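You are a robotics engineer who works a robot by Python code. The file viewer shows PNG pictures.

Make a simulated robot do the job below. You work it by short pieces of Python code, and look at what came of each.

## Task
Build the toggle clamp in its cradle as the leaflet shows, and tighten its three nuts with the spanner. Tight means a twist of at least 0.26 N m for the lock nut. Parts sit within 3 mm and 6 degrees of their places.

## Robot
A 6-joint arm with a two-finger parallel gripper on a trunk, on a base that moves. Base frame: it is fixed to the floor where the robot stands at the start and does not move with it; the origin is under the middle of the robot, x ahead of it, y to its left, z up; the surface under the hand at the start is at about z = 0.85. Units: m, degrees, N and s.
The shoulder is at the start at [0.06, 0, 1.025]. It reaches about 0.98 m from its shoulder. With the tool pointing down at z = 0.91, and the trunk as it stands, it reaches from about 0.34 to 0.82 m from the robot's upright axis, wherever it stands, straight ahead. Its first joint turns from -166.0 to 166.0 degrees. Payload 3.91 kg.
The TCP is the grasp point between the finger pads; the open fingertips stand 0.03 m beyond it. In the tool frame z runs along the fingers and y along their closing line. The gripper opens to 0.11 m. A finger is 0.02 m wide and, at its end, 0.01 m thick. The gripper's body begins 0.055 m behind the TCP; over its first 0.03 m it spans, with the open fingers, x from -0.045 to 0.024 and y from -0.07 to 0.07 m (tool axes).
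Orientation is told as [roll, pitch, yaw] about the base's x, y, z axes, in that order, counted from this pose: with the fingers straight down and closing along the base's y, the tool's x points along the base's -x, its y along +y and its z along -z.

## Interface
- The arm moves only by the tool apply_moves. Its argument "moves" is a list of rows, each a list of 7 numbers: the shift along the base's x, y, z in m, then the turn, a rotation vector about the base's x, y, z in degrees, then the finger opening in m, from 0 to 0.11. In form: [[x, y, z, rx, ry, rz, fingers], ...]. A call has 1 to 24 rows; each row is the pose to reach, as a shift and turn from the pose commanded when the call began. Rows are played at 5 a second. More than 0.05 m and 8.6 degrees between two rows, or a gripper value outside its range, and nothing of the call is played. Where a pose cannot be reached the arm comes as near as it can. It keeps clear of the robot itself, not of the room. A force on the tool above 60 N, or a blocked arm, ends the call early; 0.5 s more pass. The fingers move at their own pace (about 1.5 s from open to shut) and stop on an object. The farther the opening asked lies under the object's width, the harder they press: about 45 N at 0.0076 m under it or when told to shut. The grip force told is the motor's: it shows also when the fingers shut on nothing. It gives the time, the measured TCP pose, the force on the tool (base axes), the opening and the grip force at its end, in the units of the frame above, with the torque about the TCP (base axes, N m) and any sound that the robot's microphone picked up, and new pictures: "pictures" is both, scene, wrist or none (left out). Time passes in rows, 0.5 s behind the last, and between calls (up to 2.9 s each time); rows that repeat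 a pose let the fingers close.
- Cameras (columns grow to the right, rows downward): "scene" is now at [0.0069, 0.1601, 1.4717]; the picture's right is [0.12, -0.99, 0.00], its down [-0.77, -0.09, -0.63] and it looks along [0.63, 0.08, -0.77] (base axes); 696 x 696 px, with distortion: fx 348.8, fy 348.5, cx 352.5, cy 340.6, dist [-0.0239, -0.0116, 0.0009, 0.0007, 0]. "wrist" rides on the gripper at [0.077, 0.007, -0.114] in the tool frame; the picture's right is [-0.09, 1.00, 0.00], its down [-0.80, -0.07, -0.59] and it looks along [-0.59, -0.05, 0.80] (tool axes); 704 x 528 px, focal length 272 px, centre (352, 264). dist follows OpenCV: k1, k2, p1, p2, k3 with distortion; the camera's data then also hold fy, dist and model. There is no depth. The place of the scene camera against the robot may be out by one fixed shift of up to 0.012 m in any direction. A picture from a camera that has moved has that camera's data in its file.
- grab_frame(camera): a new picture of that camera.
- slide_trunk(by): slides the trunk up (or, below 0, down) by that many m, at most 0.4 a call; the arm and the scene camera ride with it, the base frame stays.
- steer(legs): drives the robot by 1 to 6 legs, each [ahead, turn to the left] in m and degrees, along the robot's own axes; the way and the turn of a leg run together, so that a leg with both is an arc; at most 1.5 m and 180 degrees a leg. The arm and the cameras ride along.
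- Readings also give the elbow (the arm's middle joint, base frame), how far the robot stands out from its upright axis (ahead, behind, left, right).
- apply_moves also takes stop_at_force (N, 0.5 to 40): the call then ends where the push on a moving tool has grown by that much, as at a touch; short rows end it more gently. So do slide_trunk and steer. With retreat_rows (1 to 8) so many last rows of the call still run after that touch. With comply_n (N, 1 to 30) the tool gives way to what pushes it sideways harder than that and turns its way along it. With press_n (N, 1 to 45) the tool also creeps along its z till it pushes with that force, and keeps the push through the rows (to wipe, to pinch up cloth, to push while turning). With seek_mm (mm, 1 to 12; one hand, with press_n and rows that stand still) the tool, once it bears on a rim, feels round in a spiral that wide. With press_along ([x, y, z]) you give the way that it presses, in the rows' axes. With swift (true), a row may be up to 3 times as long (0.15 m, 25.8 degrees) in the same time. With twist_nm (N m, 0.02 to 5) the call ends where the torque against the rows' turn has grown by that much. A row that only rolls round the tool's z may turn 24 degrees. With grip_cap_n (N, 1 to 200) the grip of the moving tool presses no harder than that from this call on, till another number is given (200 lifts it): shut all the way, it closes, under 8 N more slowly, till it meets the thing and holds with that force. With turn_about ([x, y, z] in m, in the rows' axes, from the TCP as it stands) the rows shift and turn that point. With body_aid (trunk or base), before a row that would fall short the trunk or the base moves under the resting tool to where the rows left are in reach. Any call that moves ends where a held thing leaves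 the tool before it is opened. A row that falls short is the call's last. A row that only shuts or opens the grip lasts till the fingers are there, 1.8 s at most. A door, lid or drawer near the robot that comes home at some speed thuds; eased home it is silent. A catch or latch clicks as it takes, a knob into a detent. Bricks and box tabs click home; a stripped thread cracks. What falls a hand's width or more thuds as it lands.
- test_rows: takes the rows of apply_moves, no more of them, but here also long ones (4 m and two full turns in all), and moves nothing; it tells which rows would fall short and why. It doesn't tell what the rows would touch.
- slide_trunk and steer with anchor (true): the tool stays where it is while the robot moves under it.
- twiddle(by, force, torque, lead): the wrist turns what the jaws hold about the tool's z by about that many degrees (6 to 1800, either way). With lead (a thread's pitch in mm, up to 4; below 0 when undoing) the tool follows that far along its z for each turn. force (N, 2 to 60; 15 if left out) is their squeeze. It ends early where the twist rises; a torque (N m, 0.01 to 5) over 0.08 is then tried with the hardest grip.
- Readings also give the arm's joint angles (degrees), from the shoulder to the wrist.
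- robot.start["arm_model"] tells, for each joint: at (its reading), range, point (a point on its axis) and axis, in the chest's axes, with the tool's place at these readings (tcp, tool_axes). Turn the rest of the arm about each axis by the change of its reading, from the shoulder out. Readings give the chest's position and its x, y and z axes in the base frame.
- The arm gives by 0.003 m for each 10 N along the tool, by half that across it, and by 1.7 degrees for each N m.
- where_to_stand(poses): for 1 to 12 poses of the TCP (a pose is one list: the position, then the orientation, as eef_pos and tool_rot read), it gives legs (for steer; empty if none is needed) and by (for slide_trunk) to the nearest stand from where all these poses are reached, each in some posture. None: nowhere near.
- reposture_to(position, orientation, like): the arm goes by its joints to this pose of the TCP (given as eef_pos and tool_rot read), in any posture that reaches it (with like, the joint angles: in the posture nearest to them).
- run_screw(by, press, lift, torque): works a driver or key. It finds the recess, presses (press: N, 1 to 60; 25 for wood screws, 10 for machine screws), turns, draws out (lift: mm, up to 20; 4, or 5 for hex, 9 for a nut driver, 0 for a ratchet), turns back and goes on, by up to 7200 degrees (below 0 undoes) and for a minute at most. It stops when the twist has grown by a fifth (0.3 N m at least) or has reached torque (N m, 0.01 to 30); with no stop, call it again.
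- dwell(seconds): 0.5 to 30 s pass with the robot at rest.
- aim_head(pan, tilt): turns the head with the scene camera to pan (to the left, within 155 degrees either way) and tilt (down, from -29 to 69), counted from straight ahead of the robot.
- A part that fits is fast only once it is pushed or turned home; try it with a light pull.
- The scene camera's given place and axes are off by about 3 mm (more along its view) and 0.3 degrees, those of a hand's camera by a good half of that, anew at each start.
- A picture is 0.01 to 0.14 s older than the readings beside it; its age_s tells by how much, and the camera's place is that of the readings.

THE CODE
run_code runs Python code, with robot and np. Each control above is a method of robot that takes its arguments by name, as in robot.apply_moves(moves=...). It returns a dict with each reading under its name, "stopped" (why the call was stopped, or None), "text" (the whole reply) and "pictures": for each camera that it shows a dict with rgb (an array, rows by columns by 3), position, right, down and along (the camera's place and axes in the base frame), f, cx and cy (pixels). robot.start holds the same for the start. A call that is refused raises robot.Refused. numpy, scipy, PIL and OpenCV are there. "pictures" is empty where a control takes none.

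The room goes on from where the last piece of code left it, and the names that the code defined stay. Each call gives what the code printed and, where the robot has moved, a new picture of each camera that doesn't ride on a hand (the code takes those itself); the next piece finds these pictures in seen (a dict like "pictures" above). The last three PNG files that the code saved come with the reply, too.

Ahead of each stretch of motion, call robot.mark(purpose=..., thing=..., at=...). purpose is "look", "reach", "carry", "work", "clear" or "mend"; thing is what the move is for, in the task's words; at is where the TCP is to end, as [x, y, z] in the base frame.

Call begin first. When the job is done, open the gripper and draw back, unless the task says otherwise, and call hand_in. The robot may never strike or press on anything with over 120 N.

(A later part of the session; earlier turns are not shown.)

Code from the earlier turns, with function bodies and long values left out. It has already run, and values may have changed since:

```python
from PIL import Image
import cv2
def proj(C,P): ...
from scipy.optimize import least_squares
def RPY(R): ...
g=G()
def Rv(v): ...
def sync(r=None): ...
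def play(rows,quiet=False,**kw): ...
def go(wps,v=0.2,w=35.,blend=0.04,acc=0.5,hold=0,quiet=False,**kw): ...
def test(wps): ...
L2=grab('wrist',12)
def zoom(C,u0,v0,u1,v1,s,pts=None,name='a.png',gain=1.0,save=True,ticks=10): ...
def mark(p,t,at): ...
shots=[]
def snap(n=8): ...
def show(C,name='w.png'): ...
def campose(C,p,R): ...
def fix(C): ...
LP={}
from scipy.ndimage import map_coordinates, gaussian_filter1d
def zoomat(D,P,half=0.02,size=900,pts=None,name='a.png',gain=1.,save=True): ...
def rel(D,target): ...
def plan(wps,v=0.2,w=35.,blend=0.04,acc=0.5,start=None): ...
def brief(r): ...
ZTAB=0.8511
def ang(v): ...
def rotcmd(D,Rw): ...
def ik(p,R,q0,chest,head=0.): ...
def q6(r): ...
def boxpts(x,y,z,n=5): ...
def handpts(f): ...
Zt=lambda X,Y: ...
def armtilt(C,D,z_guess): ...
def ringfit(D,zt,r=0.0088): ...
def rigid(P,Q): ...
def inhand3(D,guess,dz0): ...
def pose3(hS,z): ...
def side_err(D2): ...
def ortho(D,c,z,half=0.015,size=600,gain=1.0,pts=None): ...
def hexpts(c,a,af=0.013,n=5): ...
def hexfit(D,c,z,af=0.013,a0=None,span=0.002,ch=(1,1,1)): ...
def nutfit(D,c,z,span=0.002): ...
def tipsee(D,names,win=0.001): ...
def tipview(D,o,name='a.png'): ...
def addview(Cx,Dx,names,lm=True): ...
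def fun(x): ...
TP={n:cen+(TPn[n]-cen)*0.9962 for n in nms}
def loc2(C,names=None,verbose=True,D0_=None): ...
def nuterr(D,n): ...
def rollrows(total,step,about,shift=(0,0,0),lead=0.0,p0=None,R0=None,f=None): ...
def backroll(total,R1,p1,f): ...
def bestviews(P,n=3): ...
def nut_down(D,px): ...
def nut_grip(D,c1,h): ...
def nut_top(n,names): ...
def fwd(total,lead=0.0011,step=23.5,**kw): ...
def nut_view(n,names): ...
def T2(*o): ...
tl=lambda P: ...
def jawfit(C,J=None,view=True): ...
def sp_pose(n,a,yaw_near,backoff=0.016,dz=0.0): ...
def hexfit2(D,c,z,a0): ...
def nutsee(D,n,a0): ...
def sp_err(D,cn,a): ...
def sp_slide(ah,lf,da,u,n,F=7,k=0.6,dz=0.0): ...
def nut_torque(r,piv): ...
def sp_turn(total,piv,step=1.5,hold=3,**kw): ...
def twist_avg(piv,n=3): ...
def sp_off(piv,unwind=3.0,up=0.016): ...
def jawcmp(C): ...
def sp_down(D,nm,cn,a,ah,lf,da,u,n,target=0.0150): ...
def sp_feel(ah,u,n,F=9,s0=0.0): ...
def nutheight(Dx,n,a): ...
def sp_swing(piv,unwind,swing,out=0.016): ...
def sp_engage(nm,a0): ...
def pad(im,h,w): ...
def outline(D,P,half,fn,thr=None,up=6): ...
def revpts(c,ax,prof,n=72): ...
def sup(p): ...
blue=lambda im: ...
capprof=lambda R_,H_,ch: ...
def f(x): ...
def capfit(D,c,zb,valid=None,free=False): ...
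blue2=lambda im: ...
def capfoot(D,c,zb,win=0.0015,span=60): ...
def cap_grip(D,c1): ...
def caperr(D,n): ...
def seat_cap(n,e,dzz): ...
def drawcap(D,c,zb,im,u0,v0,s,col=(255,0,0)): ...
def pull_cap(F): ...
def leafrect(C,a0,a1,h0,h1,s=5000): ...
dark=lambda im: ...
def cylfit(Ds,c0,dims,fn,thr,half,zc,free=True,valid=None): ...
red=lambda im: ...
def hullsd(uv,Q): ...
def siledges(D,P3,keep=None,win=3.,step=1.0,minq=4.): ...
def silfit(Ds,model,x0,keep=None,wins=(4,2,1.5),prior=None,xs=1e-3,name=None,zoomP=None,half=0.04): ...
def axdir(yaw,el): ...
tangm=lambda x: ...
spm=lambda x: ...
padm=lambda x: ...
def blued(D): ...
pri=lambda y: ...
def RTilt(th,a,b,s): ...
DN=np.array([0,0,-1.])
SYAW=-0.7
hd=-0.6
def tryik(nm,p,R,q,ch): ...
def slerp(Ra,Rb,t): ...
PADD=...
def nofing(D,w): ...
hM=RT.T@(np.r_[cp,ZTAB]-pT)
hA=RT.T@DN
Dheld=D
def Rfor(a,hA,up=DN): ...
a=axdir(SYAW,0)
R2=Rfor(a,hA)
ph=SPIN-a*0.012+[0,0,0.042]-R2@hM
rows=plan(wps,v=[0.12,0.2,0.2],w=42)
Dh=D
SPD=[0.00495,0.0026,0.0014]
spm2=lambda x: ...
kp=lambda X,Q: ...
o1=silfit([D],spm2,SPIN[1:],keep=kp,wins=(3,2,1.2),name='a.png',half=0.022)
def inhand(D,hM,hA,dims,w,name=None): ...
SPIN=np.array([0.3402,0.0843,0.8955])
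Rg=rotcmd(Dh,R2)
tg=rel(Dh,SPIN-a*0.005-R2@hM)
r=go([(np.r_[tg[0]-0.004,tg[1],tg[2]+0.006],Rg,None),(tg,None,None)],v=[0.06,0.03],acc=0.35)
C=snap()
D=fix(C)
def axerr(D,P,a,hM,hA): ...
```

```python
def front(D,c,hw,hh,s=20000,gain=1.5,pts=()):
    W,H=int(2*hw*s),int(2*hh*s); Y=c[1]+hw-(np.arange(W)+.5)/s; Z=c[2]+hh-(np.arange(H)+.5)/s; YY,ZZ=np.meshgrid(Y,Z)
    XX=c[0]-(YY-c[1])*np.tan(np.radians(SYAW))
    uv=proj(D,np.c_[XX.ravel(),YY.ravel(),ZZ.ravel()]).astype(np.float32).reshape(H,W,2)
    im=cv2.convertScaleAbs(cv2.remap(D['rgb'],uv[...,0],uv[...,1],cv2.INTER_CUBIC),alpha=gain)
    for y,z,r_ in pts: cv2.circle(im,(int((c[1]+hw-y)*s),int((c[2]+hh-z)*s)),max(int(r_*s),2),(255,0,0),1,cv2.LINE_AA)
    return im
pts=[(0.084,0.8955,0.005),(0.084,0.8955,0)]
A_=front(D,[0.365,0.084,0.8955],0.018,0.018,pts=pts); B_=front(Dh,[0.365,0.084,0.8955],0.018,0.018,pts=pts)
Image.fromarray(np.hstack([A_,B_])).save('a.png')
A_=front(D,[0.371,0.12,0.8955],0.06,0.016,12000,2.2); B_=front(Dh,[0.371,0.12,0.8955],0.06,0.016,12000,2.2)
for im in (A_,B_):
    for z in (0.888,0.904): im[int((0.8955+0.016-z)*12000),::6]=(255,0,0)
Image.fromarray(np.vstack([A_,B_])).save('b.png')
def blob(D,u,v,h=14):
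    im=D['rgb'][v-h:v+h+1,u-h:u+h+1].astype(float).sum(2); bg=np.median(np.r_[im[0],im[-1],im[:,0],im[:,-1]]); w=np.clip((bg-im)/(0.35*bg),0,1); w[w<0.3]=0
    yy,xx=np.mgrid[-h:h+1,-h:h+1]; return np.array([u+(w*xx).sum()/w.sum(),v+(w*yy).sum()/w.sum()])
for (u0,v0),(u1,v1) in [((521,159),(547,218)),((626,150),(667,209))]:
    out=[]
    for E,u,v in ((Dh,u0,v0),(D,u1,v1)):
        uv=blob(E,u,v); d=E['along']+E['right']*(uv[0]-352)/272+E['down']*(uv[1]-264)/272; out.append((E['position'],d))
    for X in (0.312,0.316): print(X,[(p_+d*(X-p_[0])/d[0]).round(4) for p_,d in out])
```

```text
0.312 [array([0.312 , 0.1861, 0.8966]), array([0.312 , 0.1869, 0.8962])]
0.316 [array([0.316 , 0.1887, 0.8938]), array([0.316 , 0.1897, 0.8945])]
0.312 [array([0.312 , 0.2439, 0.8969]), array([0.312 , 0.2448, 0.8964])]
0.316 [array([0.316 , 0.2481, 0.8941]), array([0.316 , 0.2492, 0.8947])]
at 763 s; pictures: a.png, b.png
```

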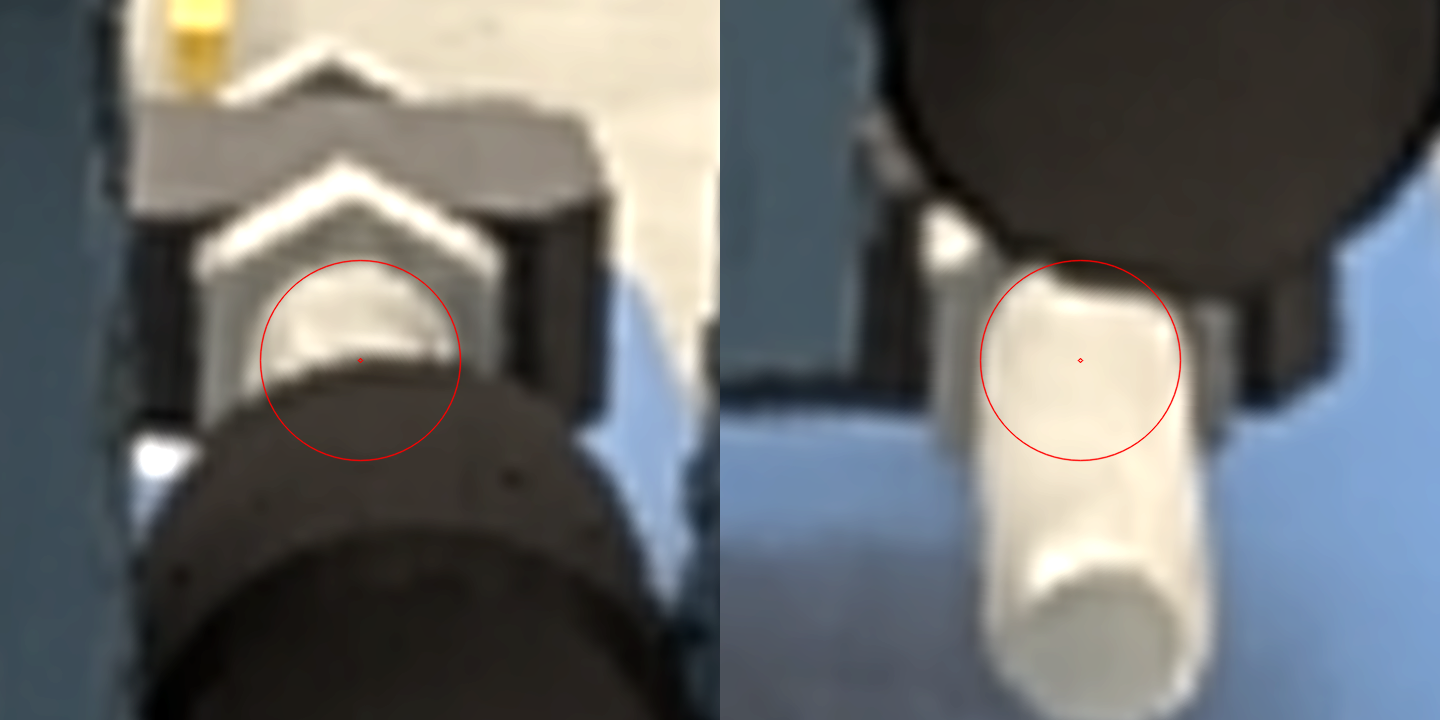

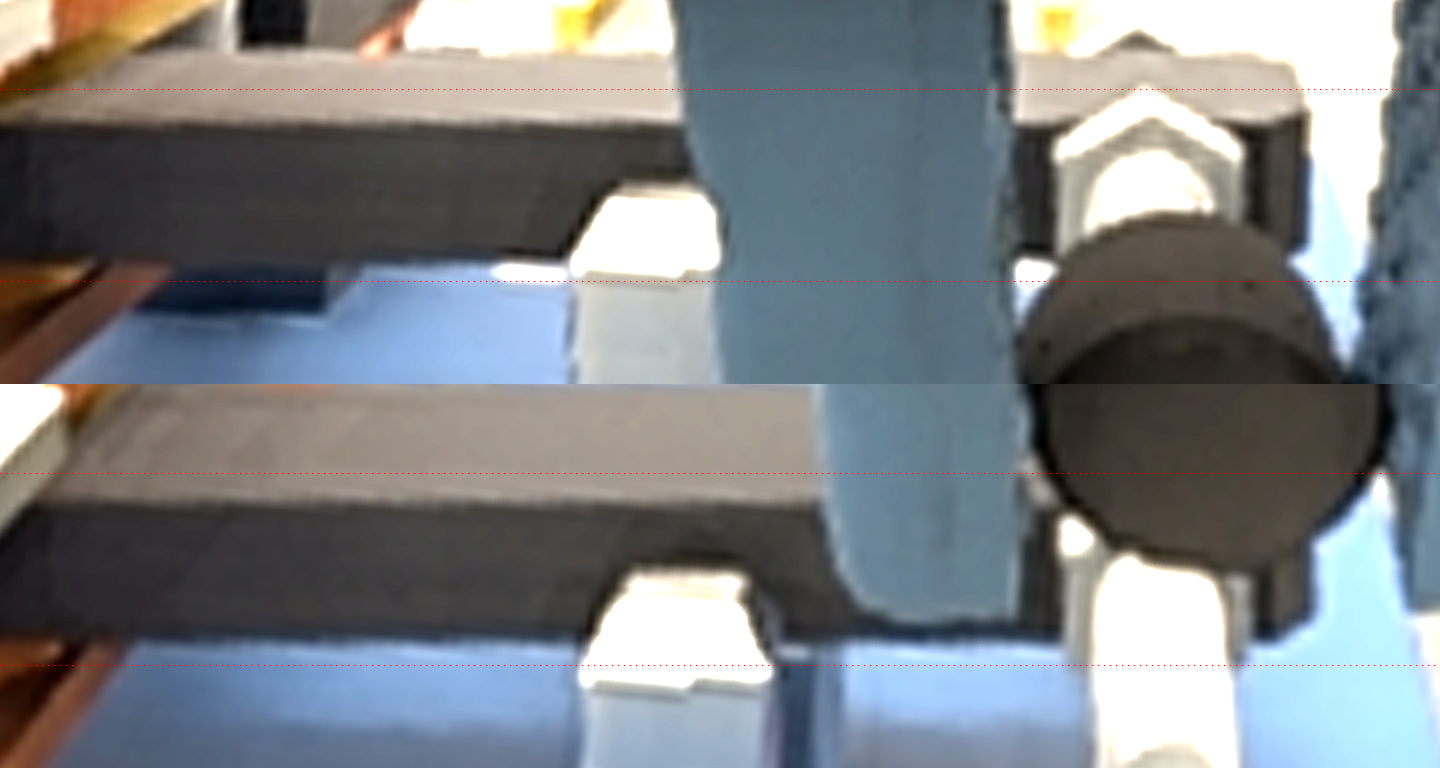

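```python
SPIN=np.array([0.3402,0.0847,0.8954])
mark('work','rubber pad',SPIN+a*0.013-R2@hM)
p=g.p+np.array([0,0.00045,0.0008]); 
def along(p,a,segs,R=None,s0=0.):
    rows=[]; R=g.R if R is None else R
    for s,v in segs:
        n=max(int(np.ceil(abs(s-s0)/(v*0.2)-1e-6)),1); rows+=[(p+a*t,R,g.f) for t in np.linspace(s0,s,n+1)[1:]]; s0=s
    return rows
r=play(along(p,a,[(0.002,0.01),(0.022,0.008)]),stop_at_force=5)
C=snap(); D=fix(C); s,lat=axerr(D,SPIN,a,hM,hA); print(inhand(D,hM,hA,PADD,0.009))
zoom(D,315,200,395,300,9,gain=1.8)
```

```text
t 766.2 pos [0.3227, 0.0847, 0.9126] rot [0.2, -36.1, -1.0] F [-0.9, 0.5, 0.4] T [0.01, 0.01, 0.02] gap 0.0207 gf 44.9 stop stopped in row 13: the force on the tool changed by as much as was ask
    heard: snap
gap to tip -10.39 mm, sideways error (y,z) 0.59 -1.76 mm, axis error deg (y,z) [0.22 0.01]
(array([ 1.15183241e-04, -2.71731139e-05]), array([0.11]), [71])
at 766 s; pictures: scene, a.png
```

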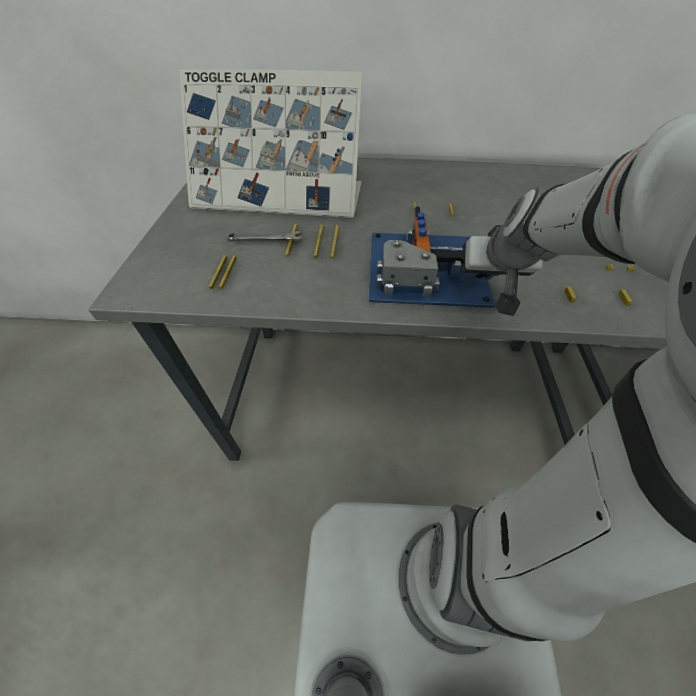

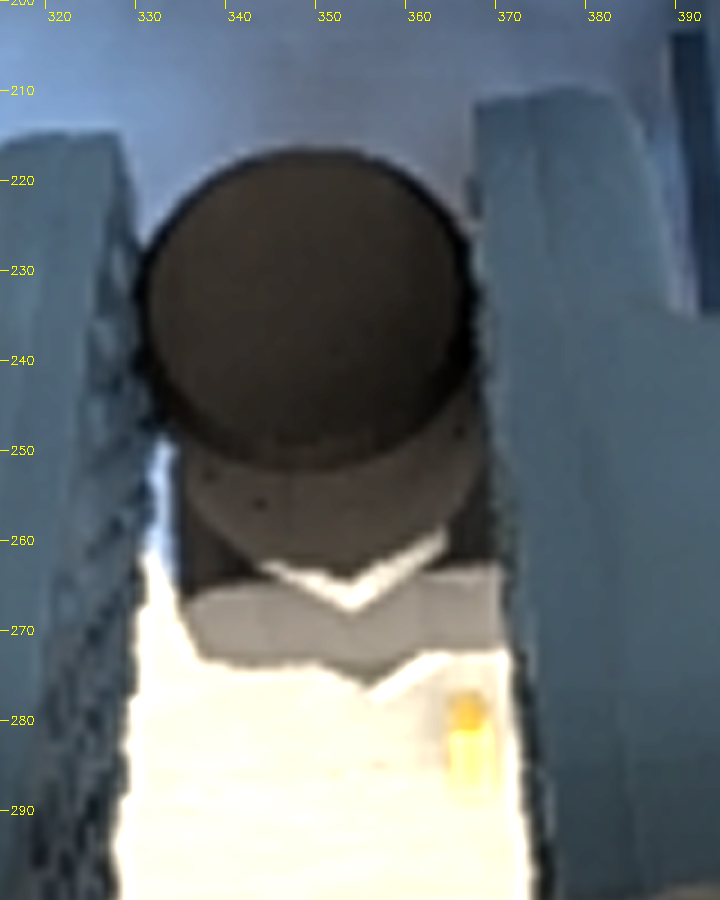

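```python
p=g.p.copy()
rows=along(p,a,[(0.005,0.006)]); rows+=[rows[-1]]*2
r=play(rows,stop_at_force=22)
C=snap(); D=fix(C); s,lat=axerr(D,SPIN,a,hM,hA); print(inhand(D,hM,hA,PADD,0.009))
```

```text
t 767.7 pos [0.3229, 0.0845, 0.9129] rot [0.2, -35.9, -0.8] F [-12.5, -0.5, 0.8] T [0.0, 0.07, -0.08] gap 0.0207 gf 44.8 stop 
    mean force: [-13.2, -0.78, 0.55]
gap to tip -10.96 mm, sideways error (y,z) 0.59 -1.60 mm, axis error deg (y,z) [0.   0.22]
(array([ 1.10167879e-04, -1.25639171e-05]), array([0.11]), [71])
at 768 s; pictures: scene
```

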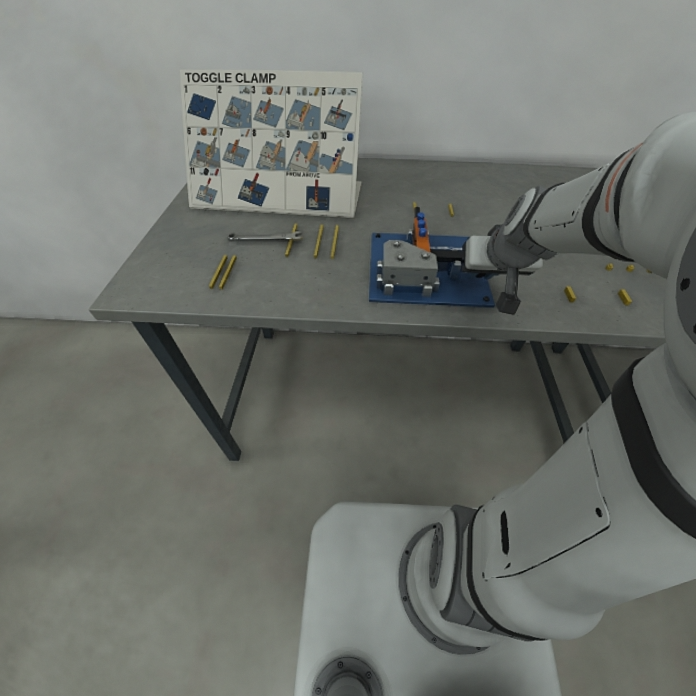

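```python
rows=[(p+a*t,g.R,g.f) for t in [0.0025,0.0,-0.0018,-0.0018,-0.0018]]
r=play(rows)
C=snap(); D=fix(C); s,lat=axerr(D,SPIN,a,hM,hA)
```

```text
t 768.8 pos [0.3226, 0.0846, 0.9126] rot [0.1, -36.2, -0.6] F [3.3, -1.6, 0.3] T [-0.09, 0.03, -0.13] gap 0.0207 gf 44.8 stop 
    mean force: [2.77, -1.69, 1.01]
gap to tip -10.52 mm, sideways error (y,z) 0.15 -0.91 mm, axis error deg (y,z) [-0.08 -0.04]
at 769 s; pictures: scene
```

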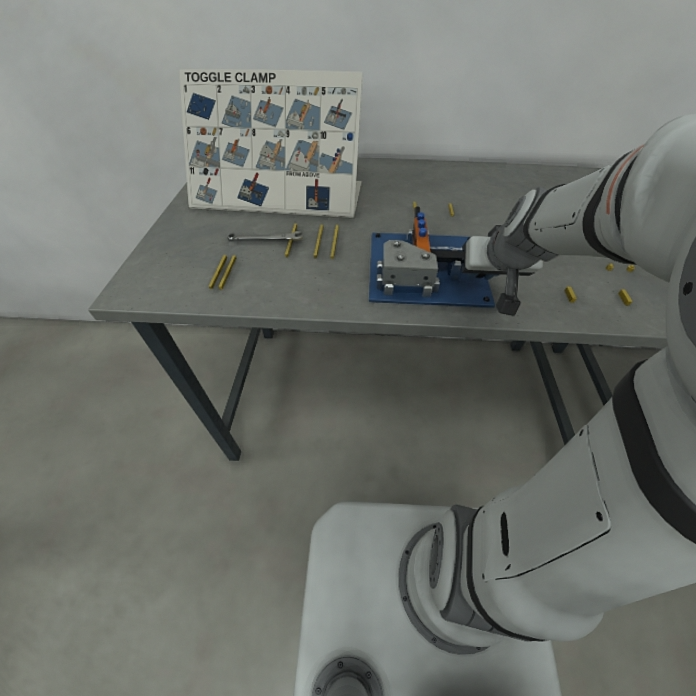

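```python
E=fix(shots[61]); c_=np.array([0.65814,-0.16314]); a0=ang(E['position'][:2]-c_)
A_,Z_=np.meshgrid(np.radians(a0+np.linspace(-60,60,600)),np.linspace(0.023,-0.001,480))
P=np.c_[c_[0]+0.0109*np.cos(A_.ravel()),c_[1]+0.0109*np.sin(A_.ravel()),ZTAB+Z_.ravel()]
uv=proj(E,P).astype(np.float32).reshape(480,600,2); im=cv2.convertScaleAbs(cv2.remap(E['rgb'],uv[...,0],uv[...,1],cv2.INTER_CUBIC),alpha=2.5)
for zz in range(0,23,2): cv2.putText(im,'-%d'%zz,(0,int((23-zz)*20)+4),0,0.45,(255,255,0),1)
Image.fromarray(im).save('a.png')
b=leafrect(L2,0.305,0.365,0.010,0.06,22000); Image.fromarray(b).save('b.png')
print(TP)
```

```text
{'A': array([0.383901  , 0.23956145, 0.92537527]), 'B': array([0.34892961, 0.18806214, 0.92536075]), 'C': array([0.3417564, 0.2342279, 0.9253792]), 'P1': array([0.42700302, 0.18650885, 0.92111334]), 'P2': array([0.45700358, 0.18599845, 0.92113661]), 'P3': array([0.48499366, 0.18547159, 0.92115712])}
at 769 s; pictures: a.png, b.png
```

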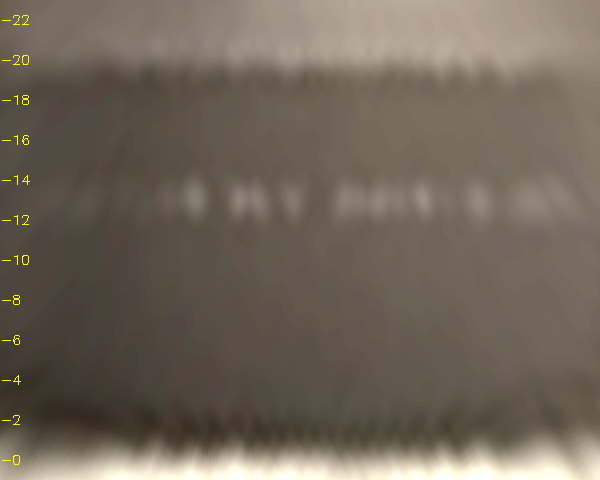

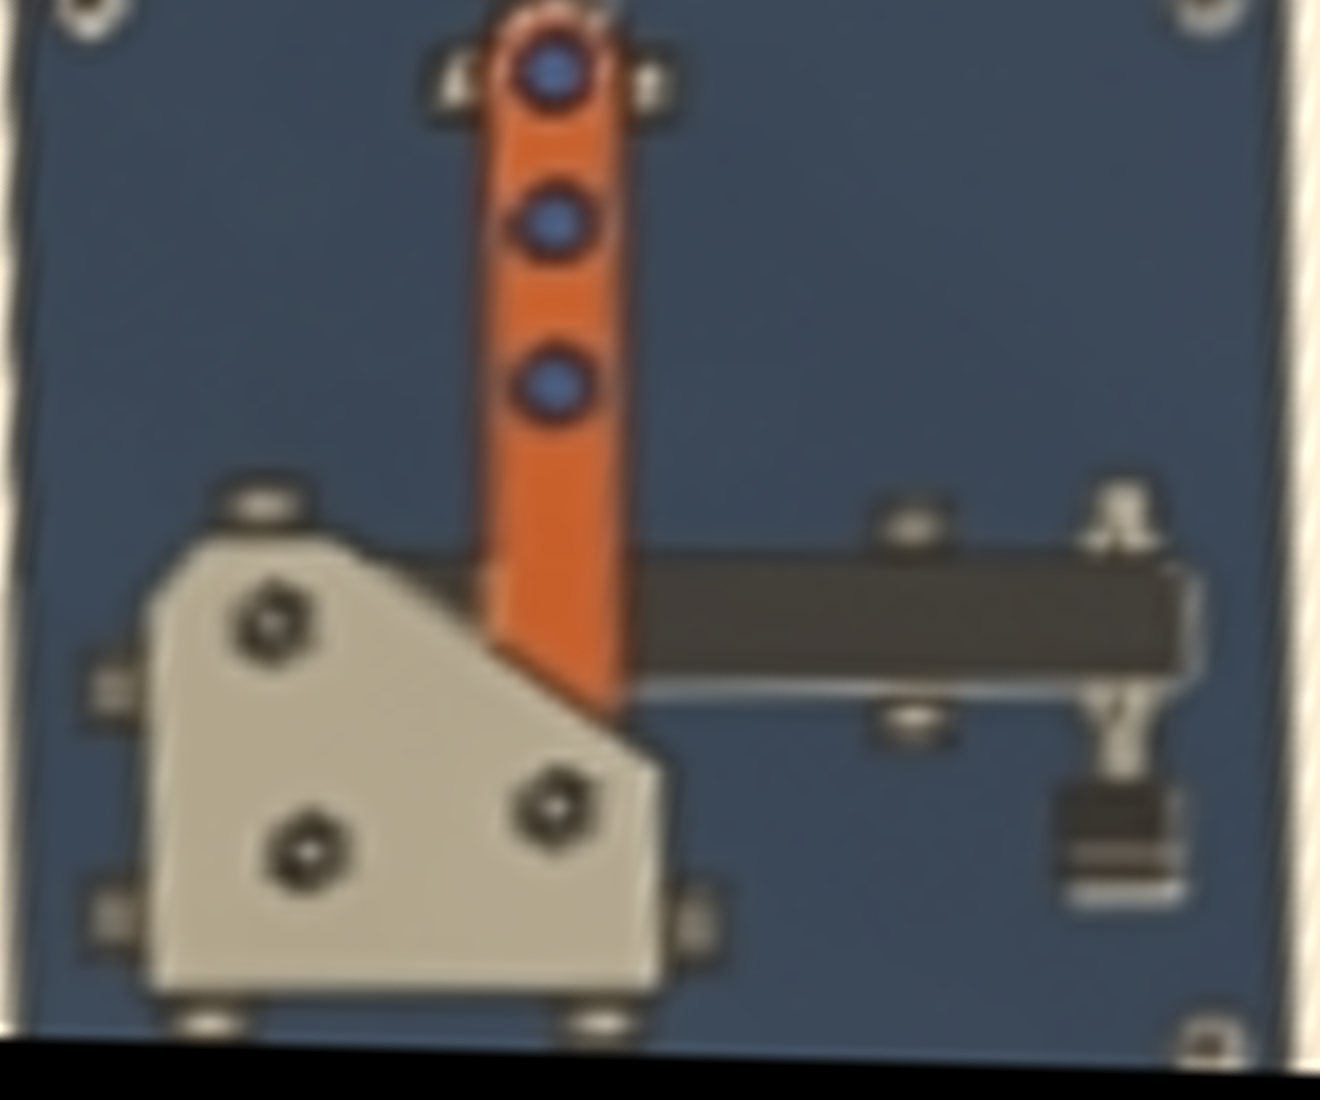

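```python
Dn=D; print({k:v.round(4) for k,v in LP.items()})
ims=[];names=[]
for k,P in LP.items():
    d=P-Dn['position']; u,v=proj(Dn,P)[0]
    if 5<u<700 and 5<v<285 and P[0]<0.38:
        names.append(k); ims.append(np.vstack([zoomat(E,P,0.01,300,pts=[P],save=False,gain=1.1) for E in (Dn,Dh)]))
print(names); Image.fromarray(np.hstack(ims)).save('a.png'); show(shots[-1])
```

```text
{'pad_nr': array([0.3147, 0.1701, 0.8705]), 'pad_fr': array([0.3579, 0.169 , 0.8705]), 'g_r': array([0.3264, 0.1633, 0.8833]), 'g_nr': array([0.3093, 0.181 , 0.8833]), 'ga_n': array([0.364 , 0.1218, 0.8973]), 'ga_f': array([0.3999, 0.1213, 0.8974]), 'ar_nr': array([0.3698, 0.1121, 0.8901]), 'ar_nl': array([0.3702, 0.1317, 0.89  ]), 'ar_fr': array([0.3926, 0.1116, 0.8901]), 'ar_fl': array([0.3933, 0.1313, 0.8901]), 'hr_r': array([0.4469, 0.1749, 0.879 ]), 'hr_l': array([0.4479, 0.1984, 0.879 ]), 'gh_r': array([0.4825, 0.1685, 0.8863]), 'gh_l': array([0.4828, 0.2041, 0.8862]), 'pl_fl': array([0.5156, 0.285 , 0.8572]), 'sc_fl': array([0.4986, 0.2701, 0.8623]), 'Atip': array([0.3833, 0.2398, 0.9249]), 'Btip': array([0.3487, 0.1879, 0.9249]), 'Ctip': array([0.3414, 0.2342, 0.9249]), 'br_f1': array([0.3996, 0.2272, 0.8793]), 'br_f2': array([0.3998, 0.2533, 0.8792]), 'br_l': array([0.3882, 0.2638, 0.8792]), 'br_r': array([0.3564, 0.1677, 0.8792]), 'fl_il': array([0.3281, 0.2646, 0.9119]), 'fl_ir': array([0.3262, 0.1682, 0.9119]), 'fl_ol': array([0.316 , 0.265 , 0.9119]), 'fl_or': array([0.3141, 0.1684, 0.9119]), 'g_f': array([0.4057, 0.2418, 0.8833]), 'g_l1': array([0.3304, 0.2707, 0.8833]), 'g_l2': array([0.3724, 0.2698, 0.8832]), 'g_nl': array([0.3104, 0.2534, 0.8833]), 'pl_fr': array([0.5113, 0.05  , 0.8572]), 'pl_nl': array([0.2929, 0.2892, 0.8571]), 'pl_nr': array([0.2891, 0.0553, 0.8572]),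 'P1': array([0.4273, 0.1866, 0.9205]), 'P2': array([0.4574, 0.1862, 0.9206]), 'P3': array([0.4856, 0.1855, 0.9205])}
['pad_nr', 'pad_fr', 'g_r', 'g_nr', 'ga_n', 'ar_nr', 'ar_nl', 'Btip', 'Ctip', 'br_r', 'fl_ir', 'fl_or', 'g_l2', 'pl_nr']
at 769 s; pictures: w.png
```

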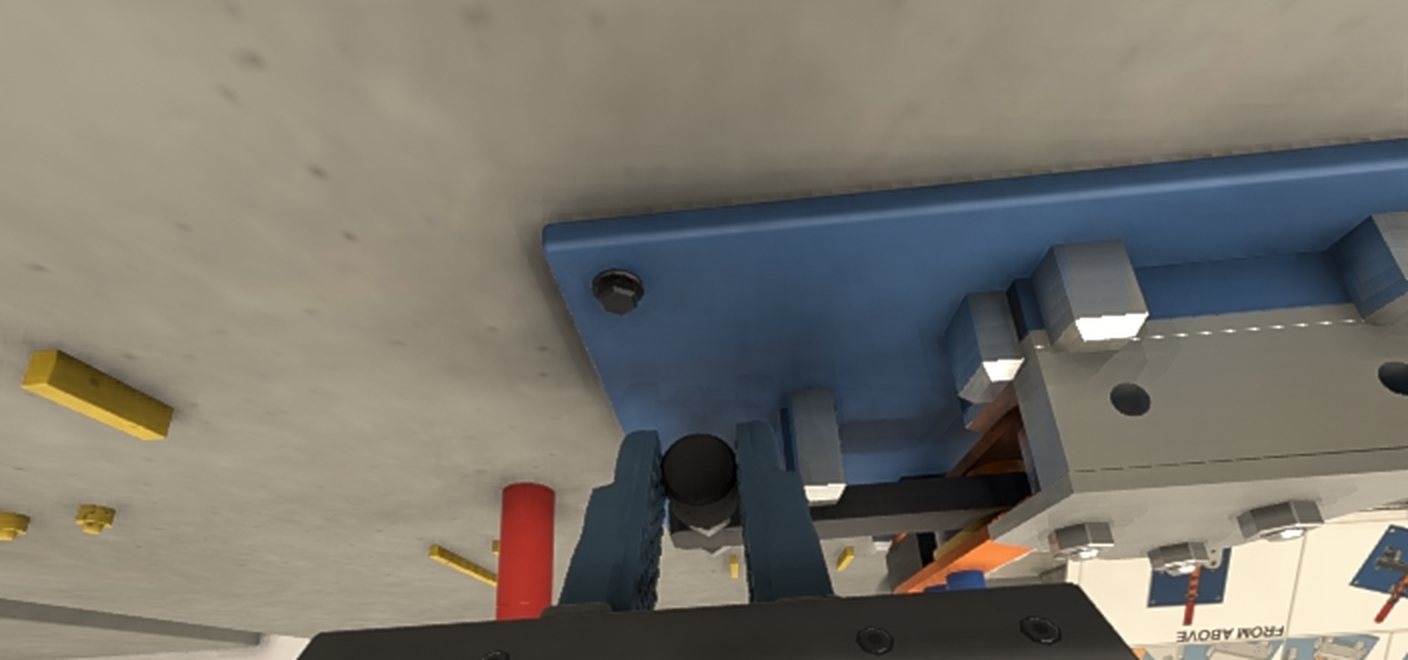

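```python
def lineobs(D,A,B,win=3.,n=30,ch=None):
    P=np.array(A)+np.linspace(0,1,n)[:,None]*(np.array(B)-np.array(A)); Q=proj(D,P); t=Q[-1]-Q[0]; t/=np.linalg.norm(t); N=np.array([-t[1],t[0]])
    dr=np.arange(-win,win+1e-6,0.1); S=Q[:,None]+dr[None,:,None]*N
    I=np.stack([map_coordinates(D['rgb'][...,k].astype(float),[S[...,1].ravel(),S[...,0].ravel()],order=3).reshape(n,-1) for k in range(3)],2)
    G=gaussian_filter1d(I,4,axis=1,order=1,mode='nearest'); G=np.linalg.norm(G,axis=2) if ch is None else np.abs(G@np.array(ch,float))
    d=dr[G.argmax(1)]; return Q+d[:,None]*N,N,P,d
lerp=lambda a_,b_,t:a_+t*(b_-a_)
nr,nl,fr=LP['pl_nr'],LP['pl_nl'],LP['pl_fr']; dz=np.array([0,0,ZTAB-0.8572])
lines={'near bottom':(lerp(nr,nl,0.03)+dz,lerp(nr,nl,0.7)+dz,(-1,0,1)),'right top':(lerp(nr,fr,0.04),lerp(nr,fr,0.38),(-1,0,1)),
 'flange vert':([0.3141,0.1684,0.888],[0.3141,0.1684,0.910],None),'arm top':([0.3709,0.135,0.9015],[0.3712,0.160,0.9015],None),'arm bottom':([0.3709,0.137,0.8895],[0.3712,0.160,0.8895],None)}
for E,nm in ((Dh,'hover'),(Dn,'now')):
    ob={k:lineobs(E,v[0],v[1],ch=v[2]) for k,v in lines.items()}
    print(nm,{k:(round(float(np.median(o[3])),2),round(float(o[3].std()),2)) for k,o in ob.items()})
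    def f(x):
        c=campose(E,E['tcp'][0]+x[:3],Rv(x[3:])@E['tcp'][1]); return np.r_[np.array([np.median((proj(c,o[2])-o[0])@o[1]) for o in ob.values()])/0.25,x[3:]/0.08]
    s=least_squares(f,np.zeros(6),x_scale=[1e-3]*3+[.1]*3); print('  shift',(s.x[:3]*1000).round(2),s.x[3:].round(2),(s.fun[:5]*0.25).round(2))
    E2=campose(E,E['tcp'][0]+s.x[:3],Rv(s.x[3:])@E['tcp'][1]); axerr(E2,SPIN,a,hM,hA)
    if nm=='hover': print(silfit([E2],spm2,SPIN[1:],keep=kp,wins=(3,2,1.2)))
```

```text
hover {'near bottom': (0.65, 0.23), 'right top': (0.55, 0.24), 'flange vert': (-2.1, 0.12), 'arm top': (0.3, 0.13), 'arm bottom': (0.6, 0.12)}
  shift [ 0.9  -0.61 -1.4 ] [ 0.13 -0.03 -0.01] [-0.49 -0.57  0.41  0.56  0.17]
gap to tip 11.10 mm, sideways error (y,z) 1.79 -41.22 mm, axis error deg (y,z) [ 0.25 -0.32]
(array([0.08387766, 0.89475403]), array([0.11]), [39])
now {'near bottom': (-1.3, 0.18), 'right top': (0.4, 0.37), 'flange vert': (-2.5, 1.53), 'arm top': (-0.1, 0.17), 'arm bottom': (-0.05, 1.11)}
  shift [ 1.35 -0.25 -0.64] [ 0.05 -0.04  0.01] [-0.24 -0.29  0.2   0.3   0.12]
gap to tip -11.88 mm, sideways error (y,z) 0.36 -0.28 mm, axis error deg (y,z) [-0.08 -0.08]
at 769 s; pictures: none, as the robot has not moved
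```

```python
RGXY=np.array([0.4463,-0.0112]); RGD=[0.0125,0.0775,0.0014]; THG=58; HG=0.063; HZG=0.012
b=axdir(30,0); R3=RTilt(THG,DN,b,-1); p3=np.r_[RGXY,ZTAB+HG]-HZG*R3[:,2]; print(p3,RPY(R3))
pr=p.copy(); pre=p3-b*0.045+[0,0,0.012]
wps=[(pr+np.array([-0.006,0,0.034]),g.R,0.036),([0.345,0.01,0.965],slerp(g.R,R3,0.55),0.046),(pre,R3,None)]
rows=plan(wps,v=[0.08,0.14,0.12],w=35,start=(pr,g.R,0.036))
q=q6(g.last); chs=np.array(g.last['chest position'])
obs=np.vstack([revpts(np.r_[RGXY,ZTAB],[0,0,1],[(0.0125,z) for z in np.arange(0,0.0781,0.006)],16),revpts(np.array([0.330,0.0847,0.8955]),[1,0,0],[(0.011,z) for z in np.arange(0,0.08,0.004)],16),boxpts((0.37,0.395),(0.068,0.17),(0.889,0.902),6)])
from scipy.spatial import cKDTree
OB=cKDTree(obs)
for i,(pp,RR,ff) in enumerate(rows+[(p3,R3,0.046)]):
    q,e=ik(pp,RR,q,chs,hd); hp=handpts(ff); print(i,q.round(0),{k:(round(OB.query(pp+P@RR.T)[0].min(),3),round((pp+P@RR.T)[:,2].min()-ZTAB,3)) for k,P in hp.items()})
rt=test(wps+[(p3,R3,None)])
```

```text
[ 0.43748683 -0.01628829  0.92045903] [-3.18055468e-15 -5.80000000e+01  3.00000000e+01]
0 [ 11.  -4. 128.  17.  22. -24.] {'fing': (np.float64(0.007), np.float64(0.036)), 'body': (np.float64(0.068), np.float64(0.094)), 'cam': (np.float64(0.125), np.float64(0.083))}
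1 [ 11.  -5. 127.  16.  23. -23.] {'fing': (np.float64(0.007), np.float64(0.045)), 'body': (np.float64(0.076), np.float64(0.103)), 'cam': (np.float64(0.131), np.float64(0.093))}
2 [ 12.  -6. 126.  18.  25. -26.] {'fing': (np.float64(0.01), np.float64(0.059)), 'body': (np.float64(0.087), np.float64(0.116)), 'cam': (np.float64(0.139), np.float64(0.105))}
3 [ 15.  -6. 125.  28.  27. -39.] {'fing': (np.float64(0.016), np.float64(0.069)), 'body': (np.float64(0.094), np.float64(0.124)), 'cam': (np.float64(0.142), np.float64(0.11))}
4 [ 21.  -4. 124.  44.  30. -62.] {'fing': (np.float64(0.023), np.float64(0.077)), 'body': (np.float64(0.095), np.float64(0.127)), 'cam': (np.float64(0.142), np.float64(0.108))}
5 [ 27.  -1. 121.  56.  36. -80.] {'fing': (np.float64(0.033), np.float64(0.081)), 'body': (np.float64(0.096), np.float64(0.126)), 'cam': (np.float64(0.143), np.float64(0.102))}
6 [ 30.   3. 119.  63.  41. -92.] {'fing': (np.float64(0.04), np.float64(0.08)), 'body': (np.float64(0.093), np.float64(0.121)), 'cam': (np.float64(0.143), np.float64(0.09))}
7 [  33.    7.  116.   68.   46. -102.] {'fing': (np.float64(0.032), np.float64(0.073)), 'body': (np.float64(0.088), np.float64(0.11)), 'cam': (np.float64(0.142), np.float64(0.075))}
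8 [  34.   12.  113.   72.   50. -109.] {'fing': (np.float64(0.022), np.float64(0.064)), 'body': (np.float64(0.088), np.float64(0.098)), 'cam': (np.float64(0.146), np.float64(0.059))}
9 [  35.   15.  111.   73.   53. -113.] {'fing': (np.float64(0.021), np.float64(0.059)), 'body': (np.float64(0.092), np.float64(0.091)), 'cam': (np.float64(0.151), np.float64(0.049))}
10 [  36.   16.  110.   74.   54. -114.] {'fing': (np.float64(0.022), np.float64(0.058)), 'body': (np.float64(0.094), np.float64(0.088)), 'cam': (np.float64(0.153), np.float64(0.045))}
11 [  31.   19.  107.   76.   50. -113.] {'fing': (np.float64(0.012), np.float64(0.046)), 'body': (np.float64(0.049), np.float64(0.076)), 'cam': (np.float64(0.112), np.float64(0.033))}
every row is in reach
at 769 s; pictures: scene
```

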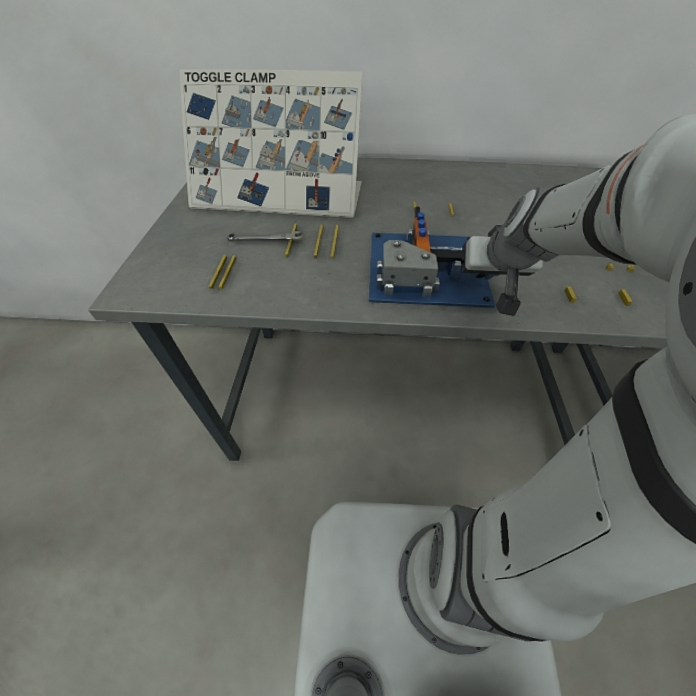

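```python
mark('clear','rubber pad',wps[0][0])
play([(pr,g.R,0.036)]*2,quiet=True)
mark('reach','red grip',p3)
r=play(rows)
C=snap(); D=fix(C); print(D['tcp'][0],RPY(D['tcp'][1]))
rgm=lambda x:revpts(np.r_[x[:2],ZTAB],[0,0,1],capprof(*RGD))
print(silfit([D],rgm,RGXY,name='a.png',half=0.05))
print(silfit([D],lambda x:revpts(np.r_[x[:2],ZTAB],[0,0,1],capprof(x[2],x[3],0.0005)),[*RGXY,0.0125,0.077]))
show(C)
```

```text
t 772.3 pos [0.3996, -0.0407, 0.9306] rot [-0.6, -58.0, 30.8] F [1.0, 0.5, -0.6] T [0.01, -0.03, 0.03] gap 0.0457 gf 0.1 stop 
[ 0.39944201 -0.04058991  0.93073889] [ -0.5095243  -57.95403988  30.68266996]
(array([ 0.44234557, -0.01335406]), array([0.1]), [295])
(array([ 0.44245396, -0.01330071,  0.01254926,  0.07631565]), array([0.1]), [308])
at 772 s; pictures: scene, a.png, w.png
```

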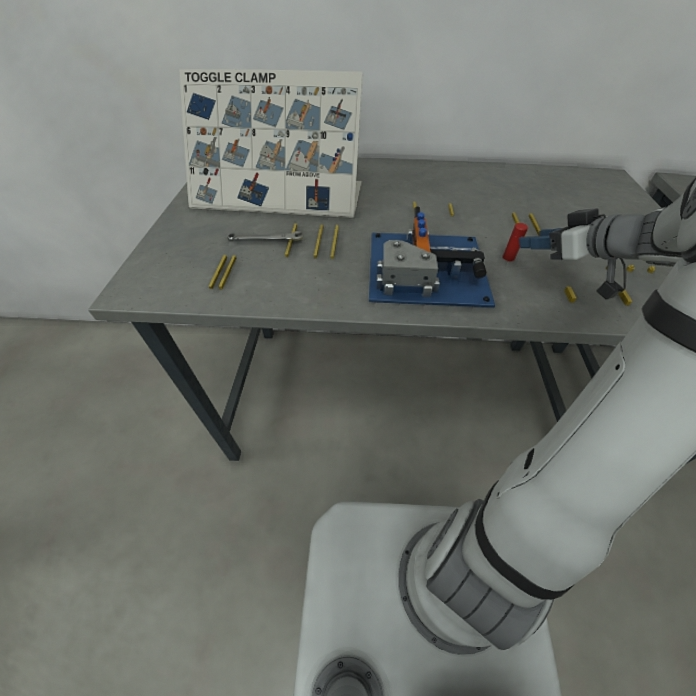

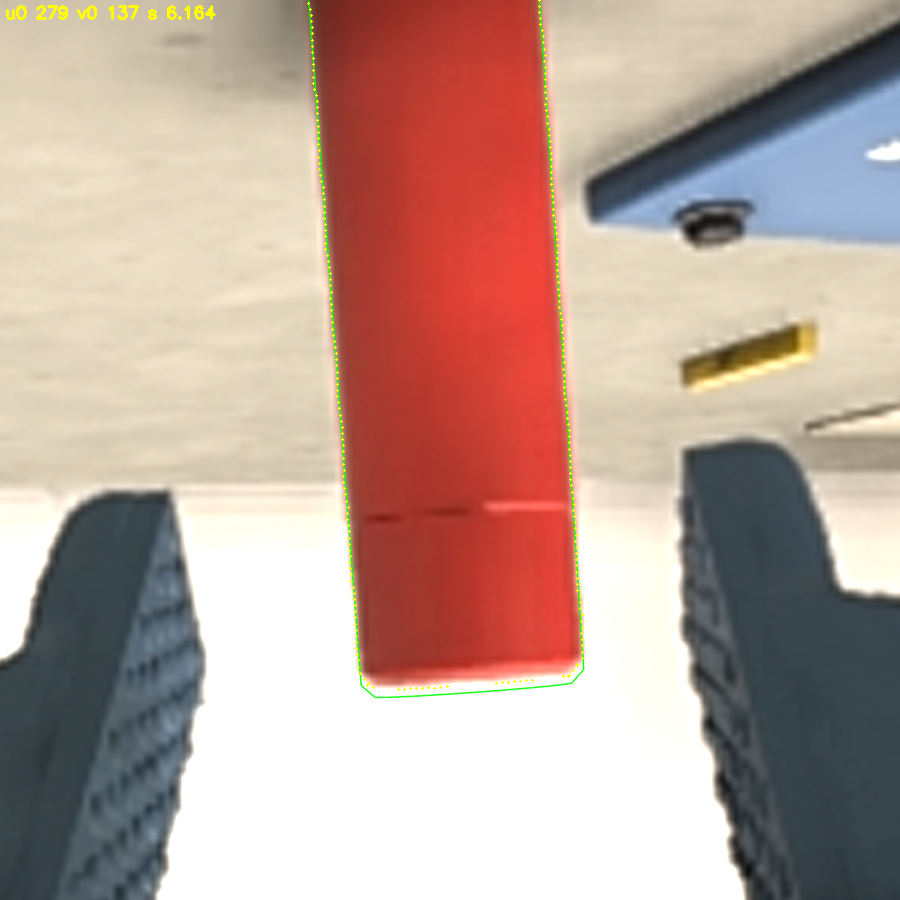

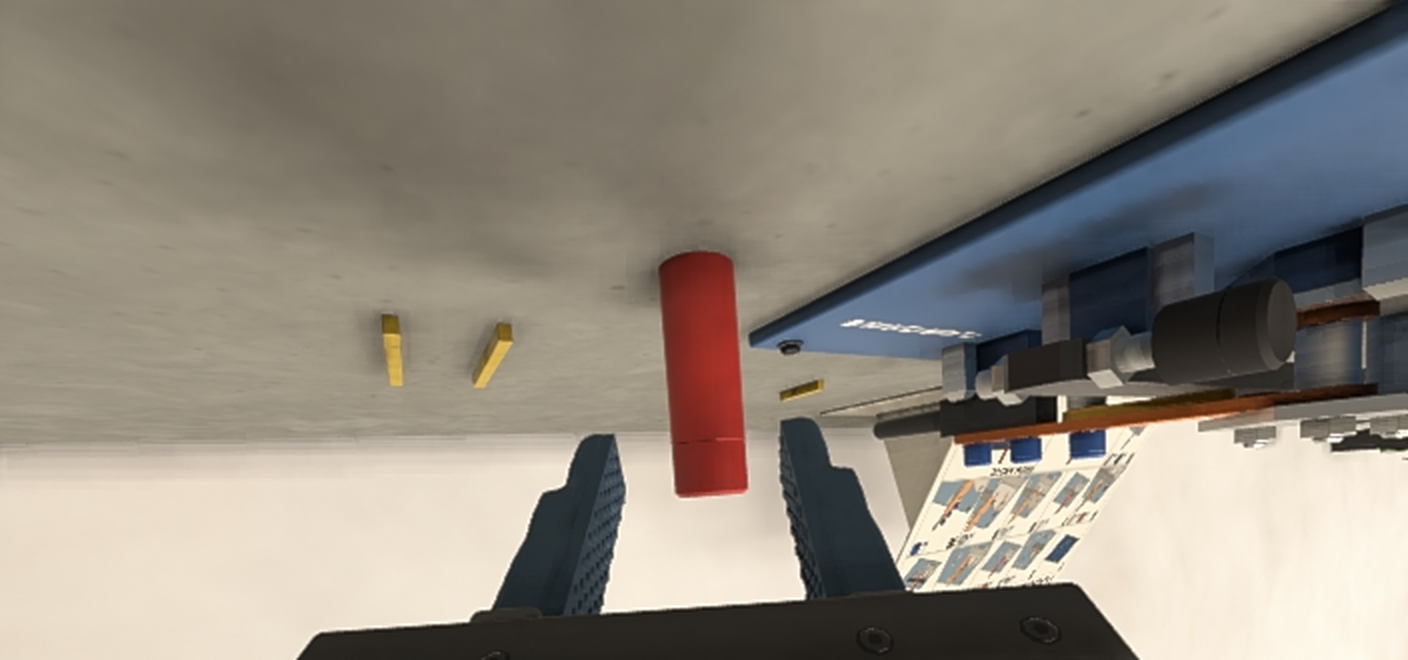

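```python
Dside2=D
im=zoom(D,430,190,590,245,11,save=False,gain=1.2); Image.fromarray(im[::-1,::-1]).save('a.png')
im=zoom(D,490,120,704,235,8,save=False,gain=1.4); Image.fromarray(im[::-1,::-1]).save('b.png')
print(D['position'])
for n in ['P1','P2','P3']:
    m=lambda x:revpts(np.r_[TP[n][:2]+x[0]*np.array([1,0]),x[1]],[0,0,1],capprof(0.0073,0.0124,0.0017))
    print(n,silfit([D],m,[0,0.913],wins=(3,2,1.2)))
```

```text
[ 0.27638333 -0.10295389  0.92378371]
P1 (array([-0.00107179,  0.91158752]), array([0.19]), [61])
P2 (array([-0.00105643,  0.91158324]), array([0.12]), [54])
P3 (array([-0.00097821,  0.91156847]), array([0.1]), [48])
at 772 s; pictures: a.png, b.png
```

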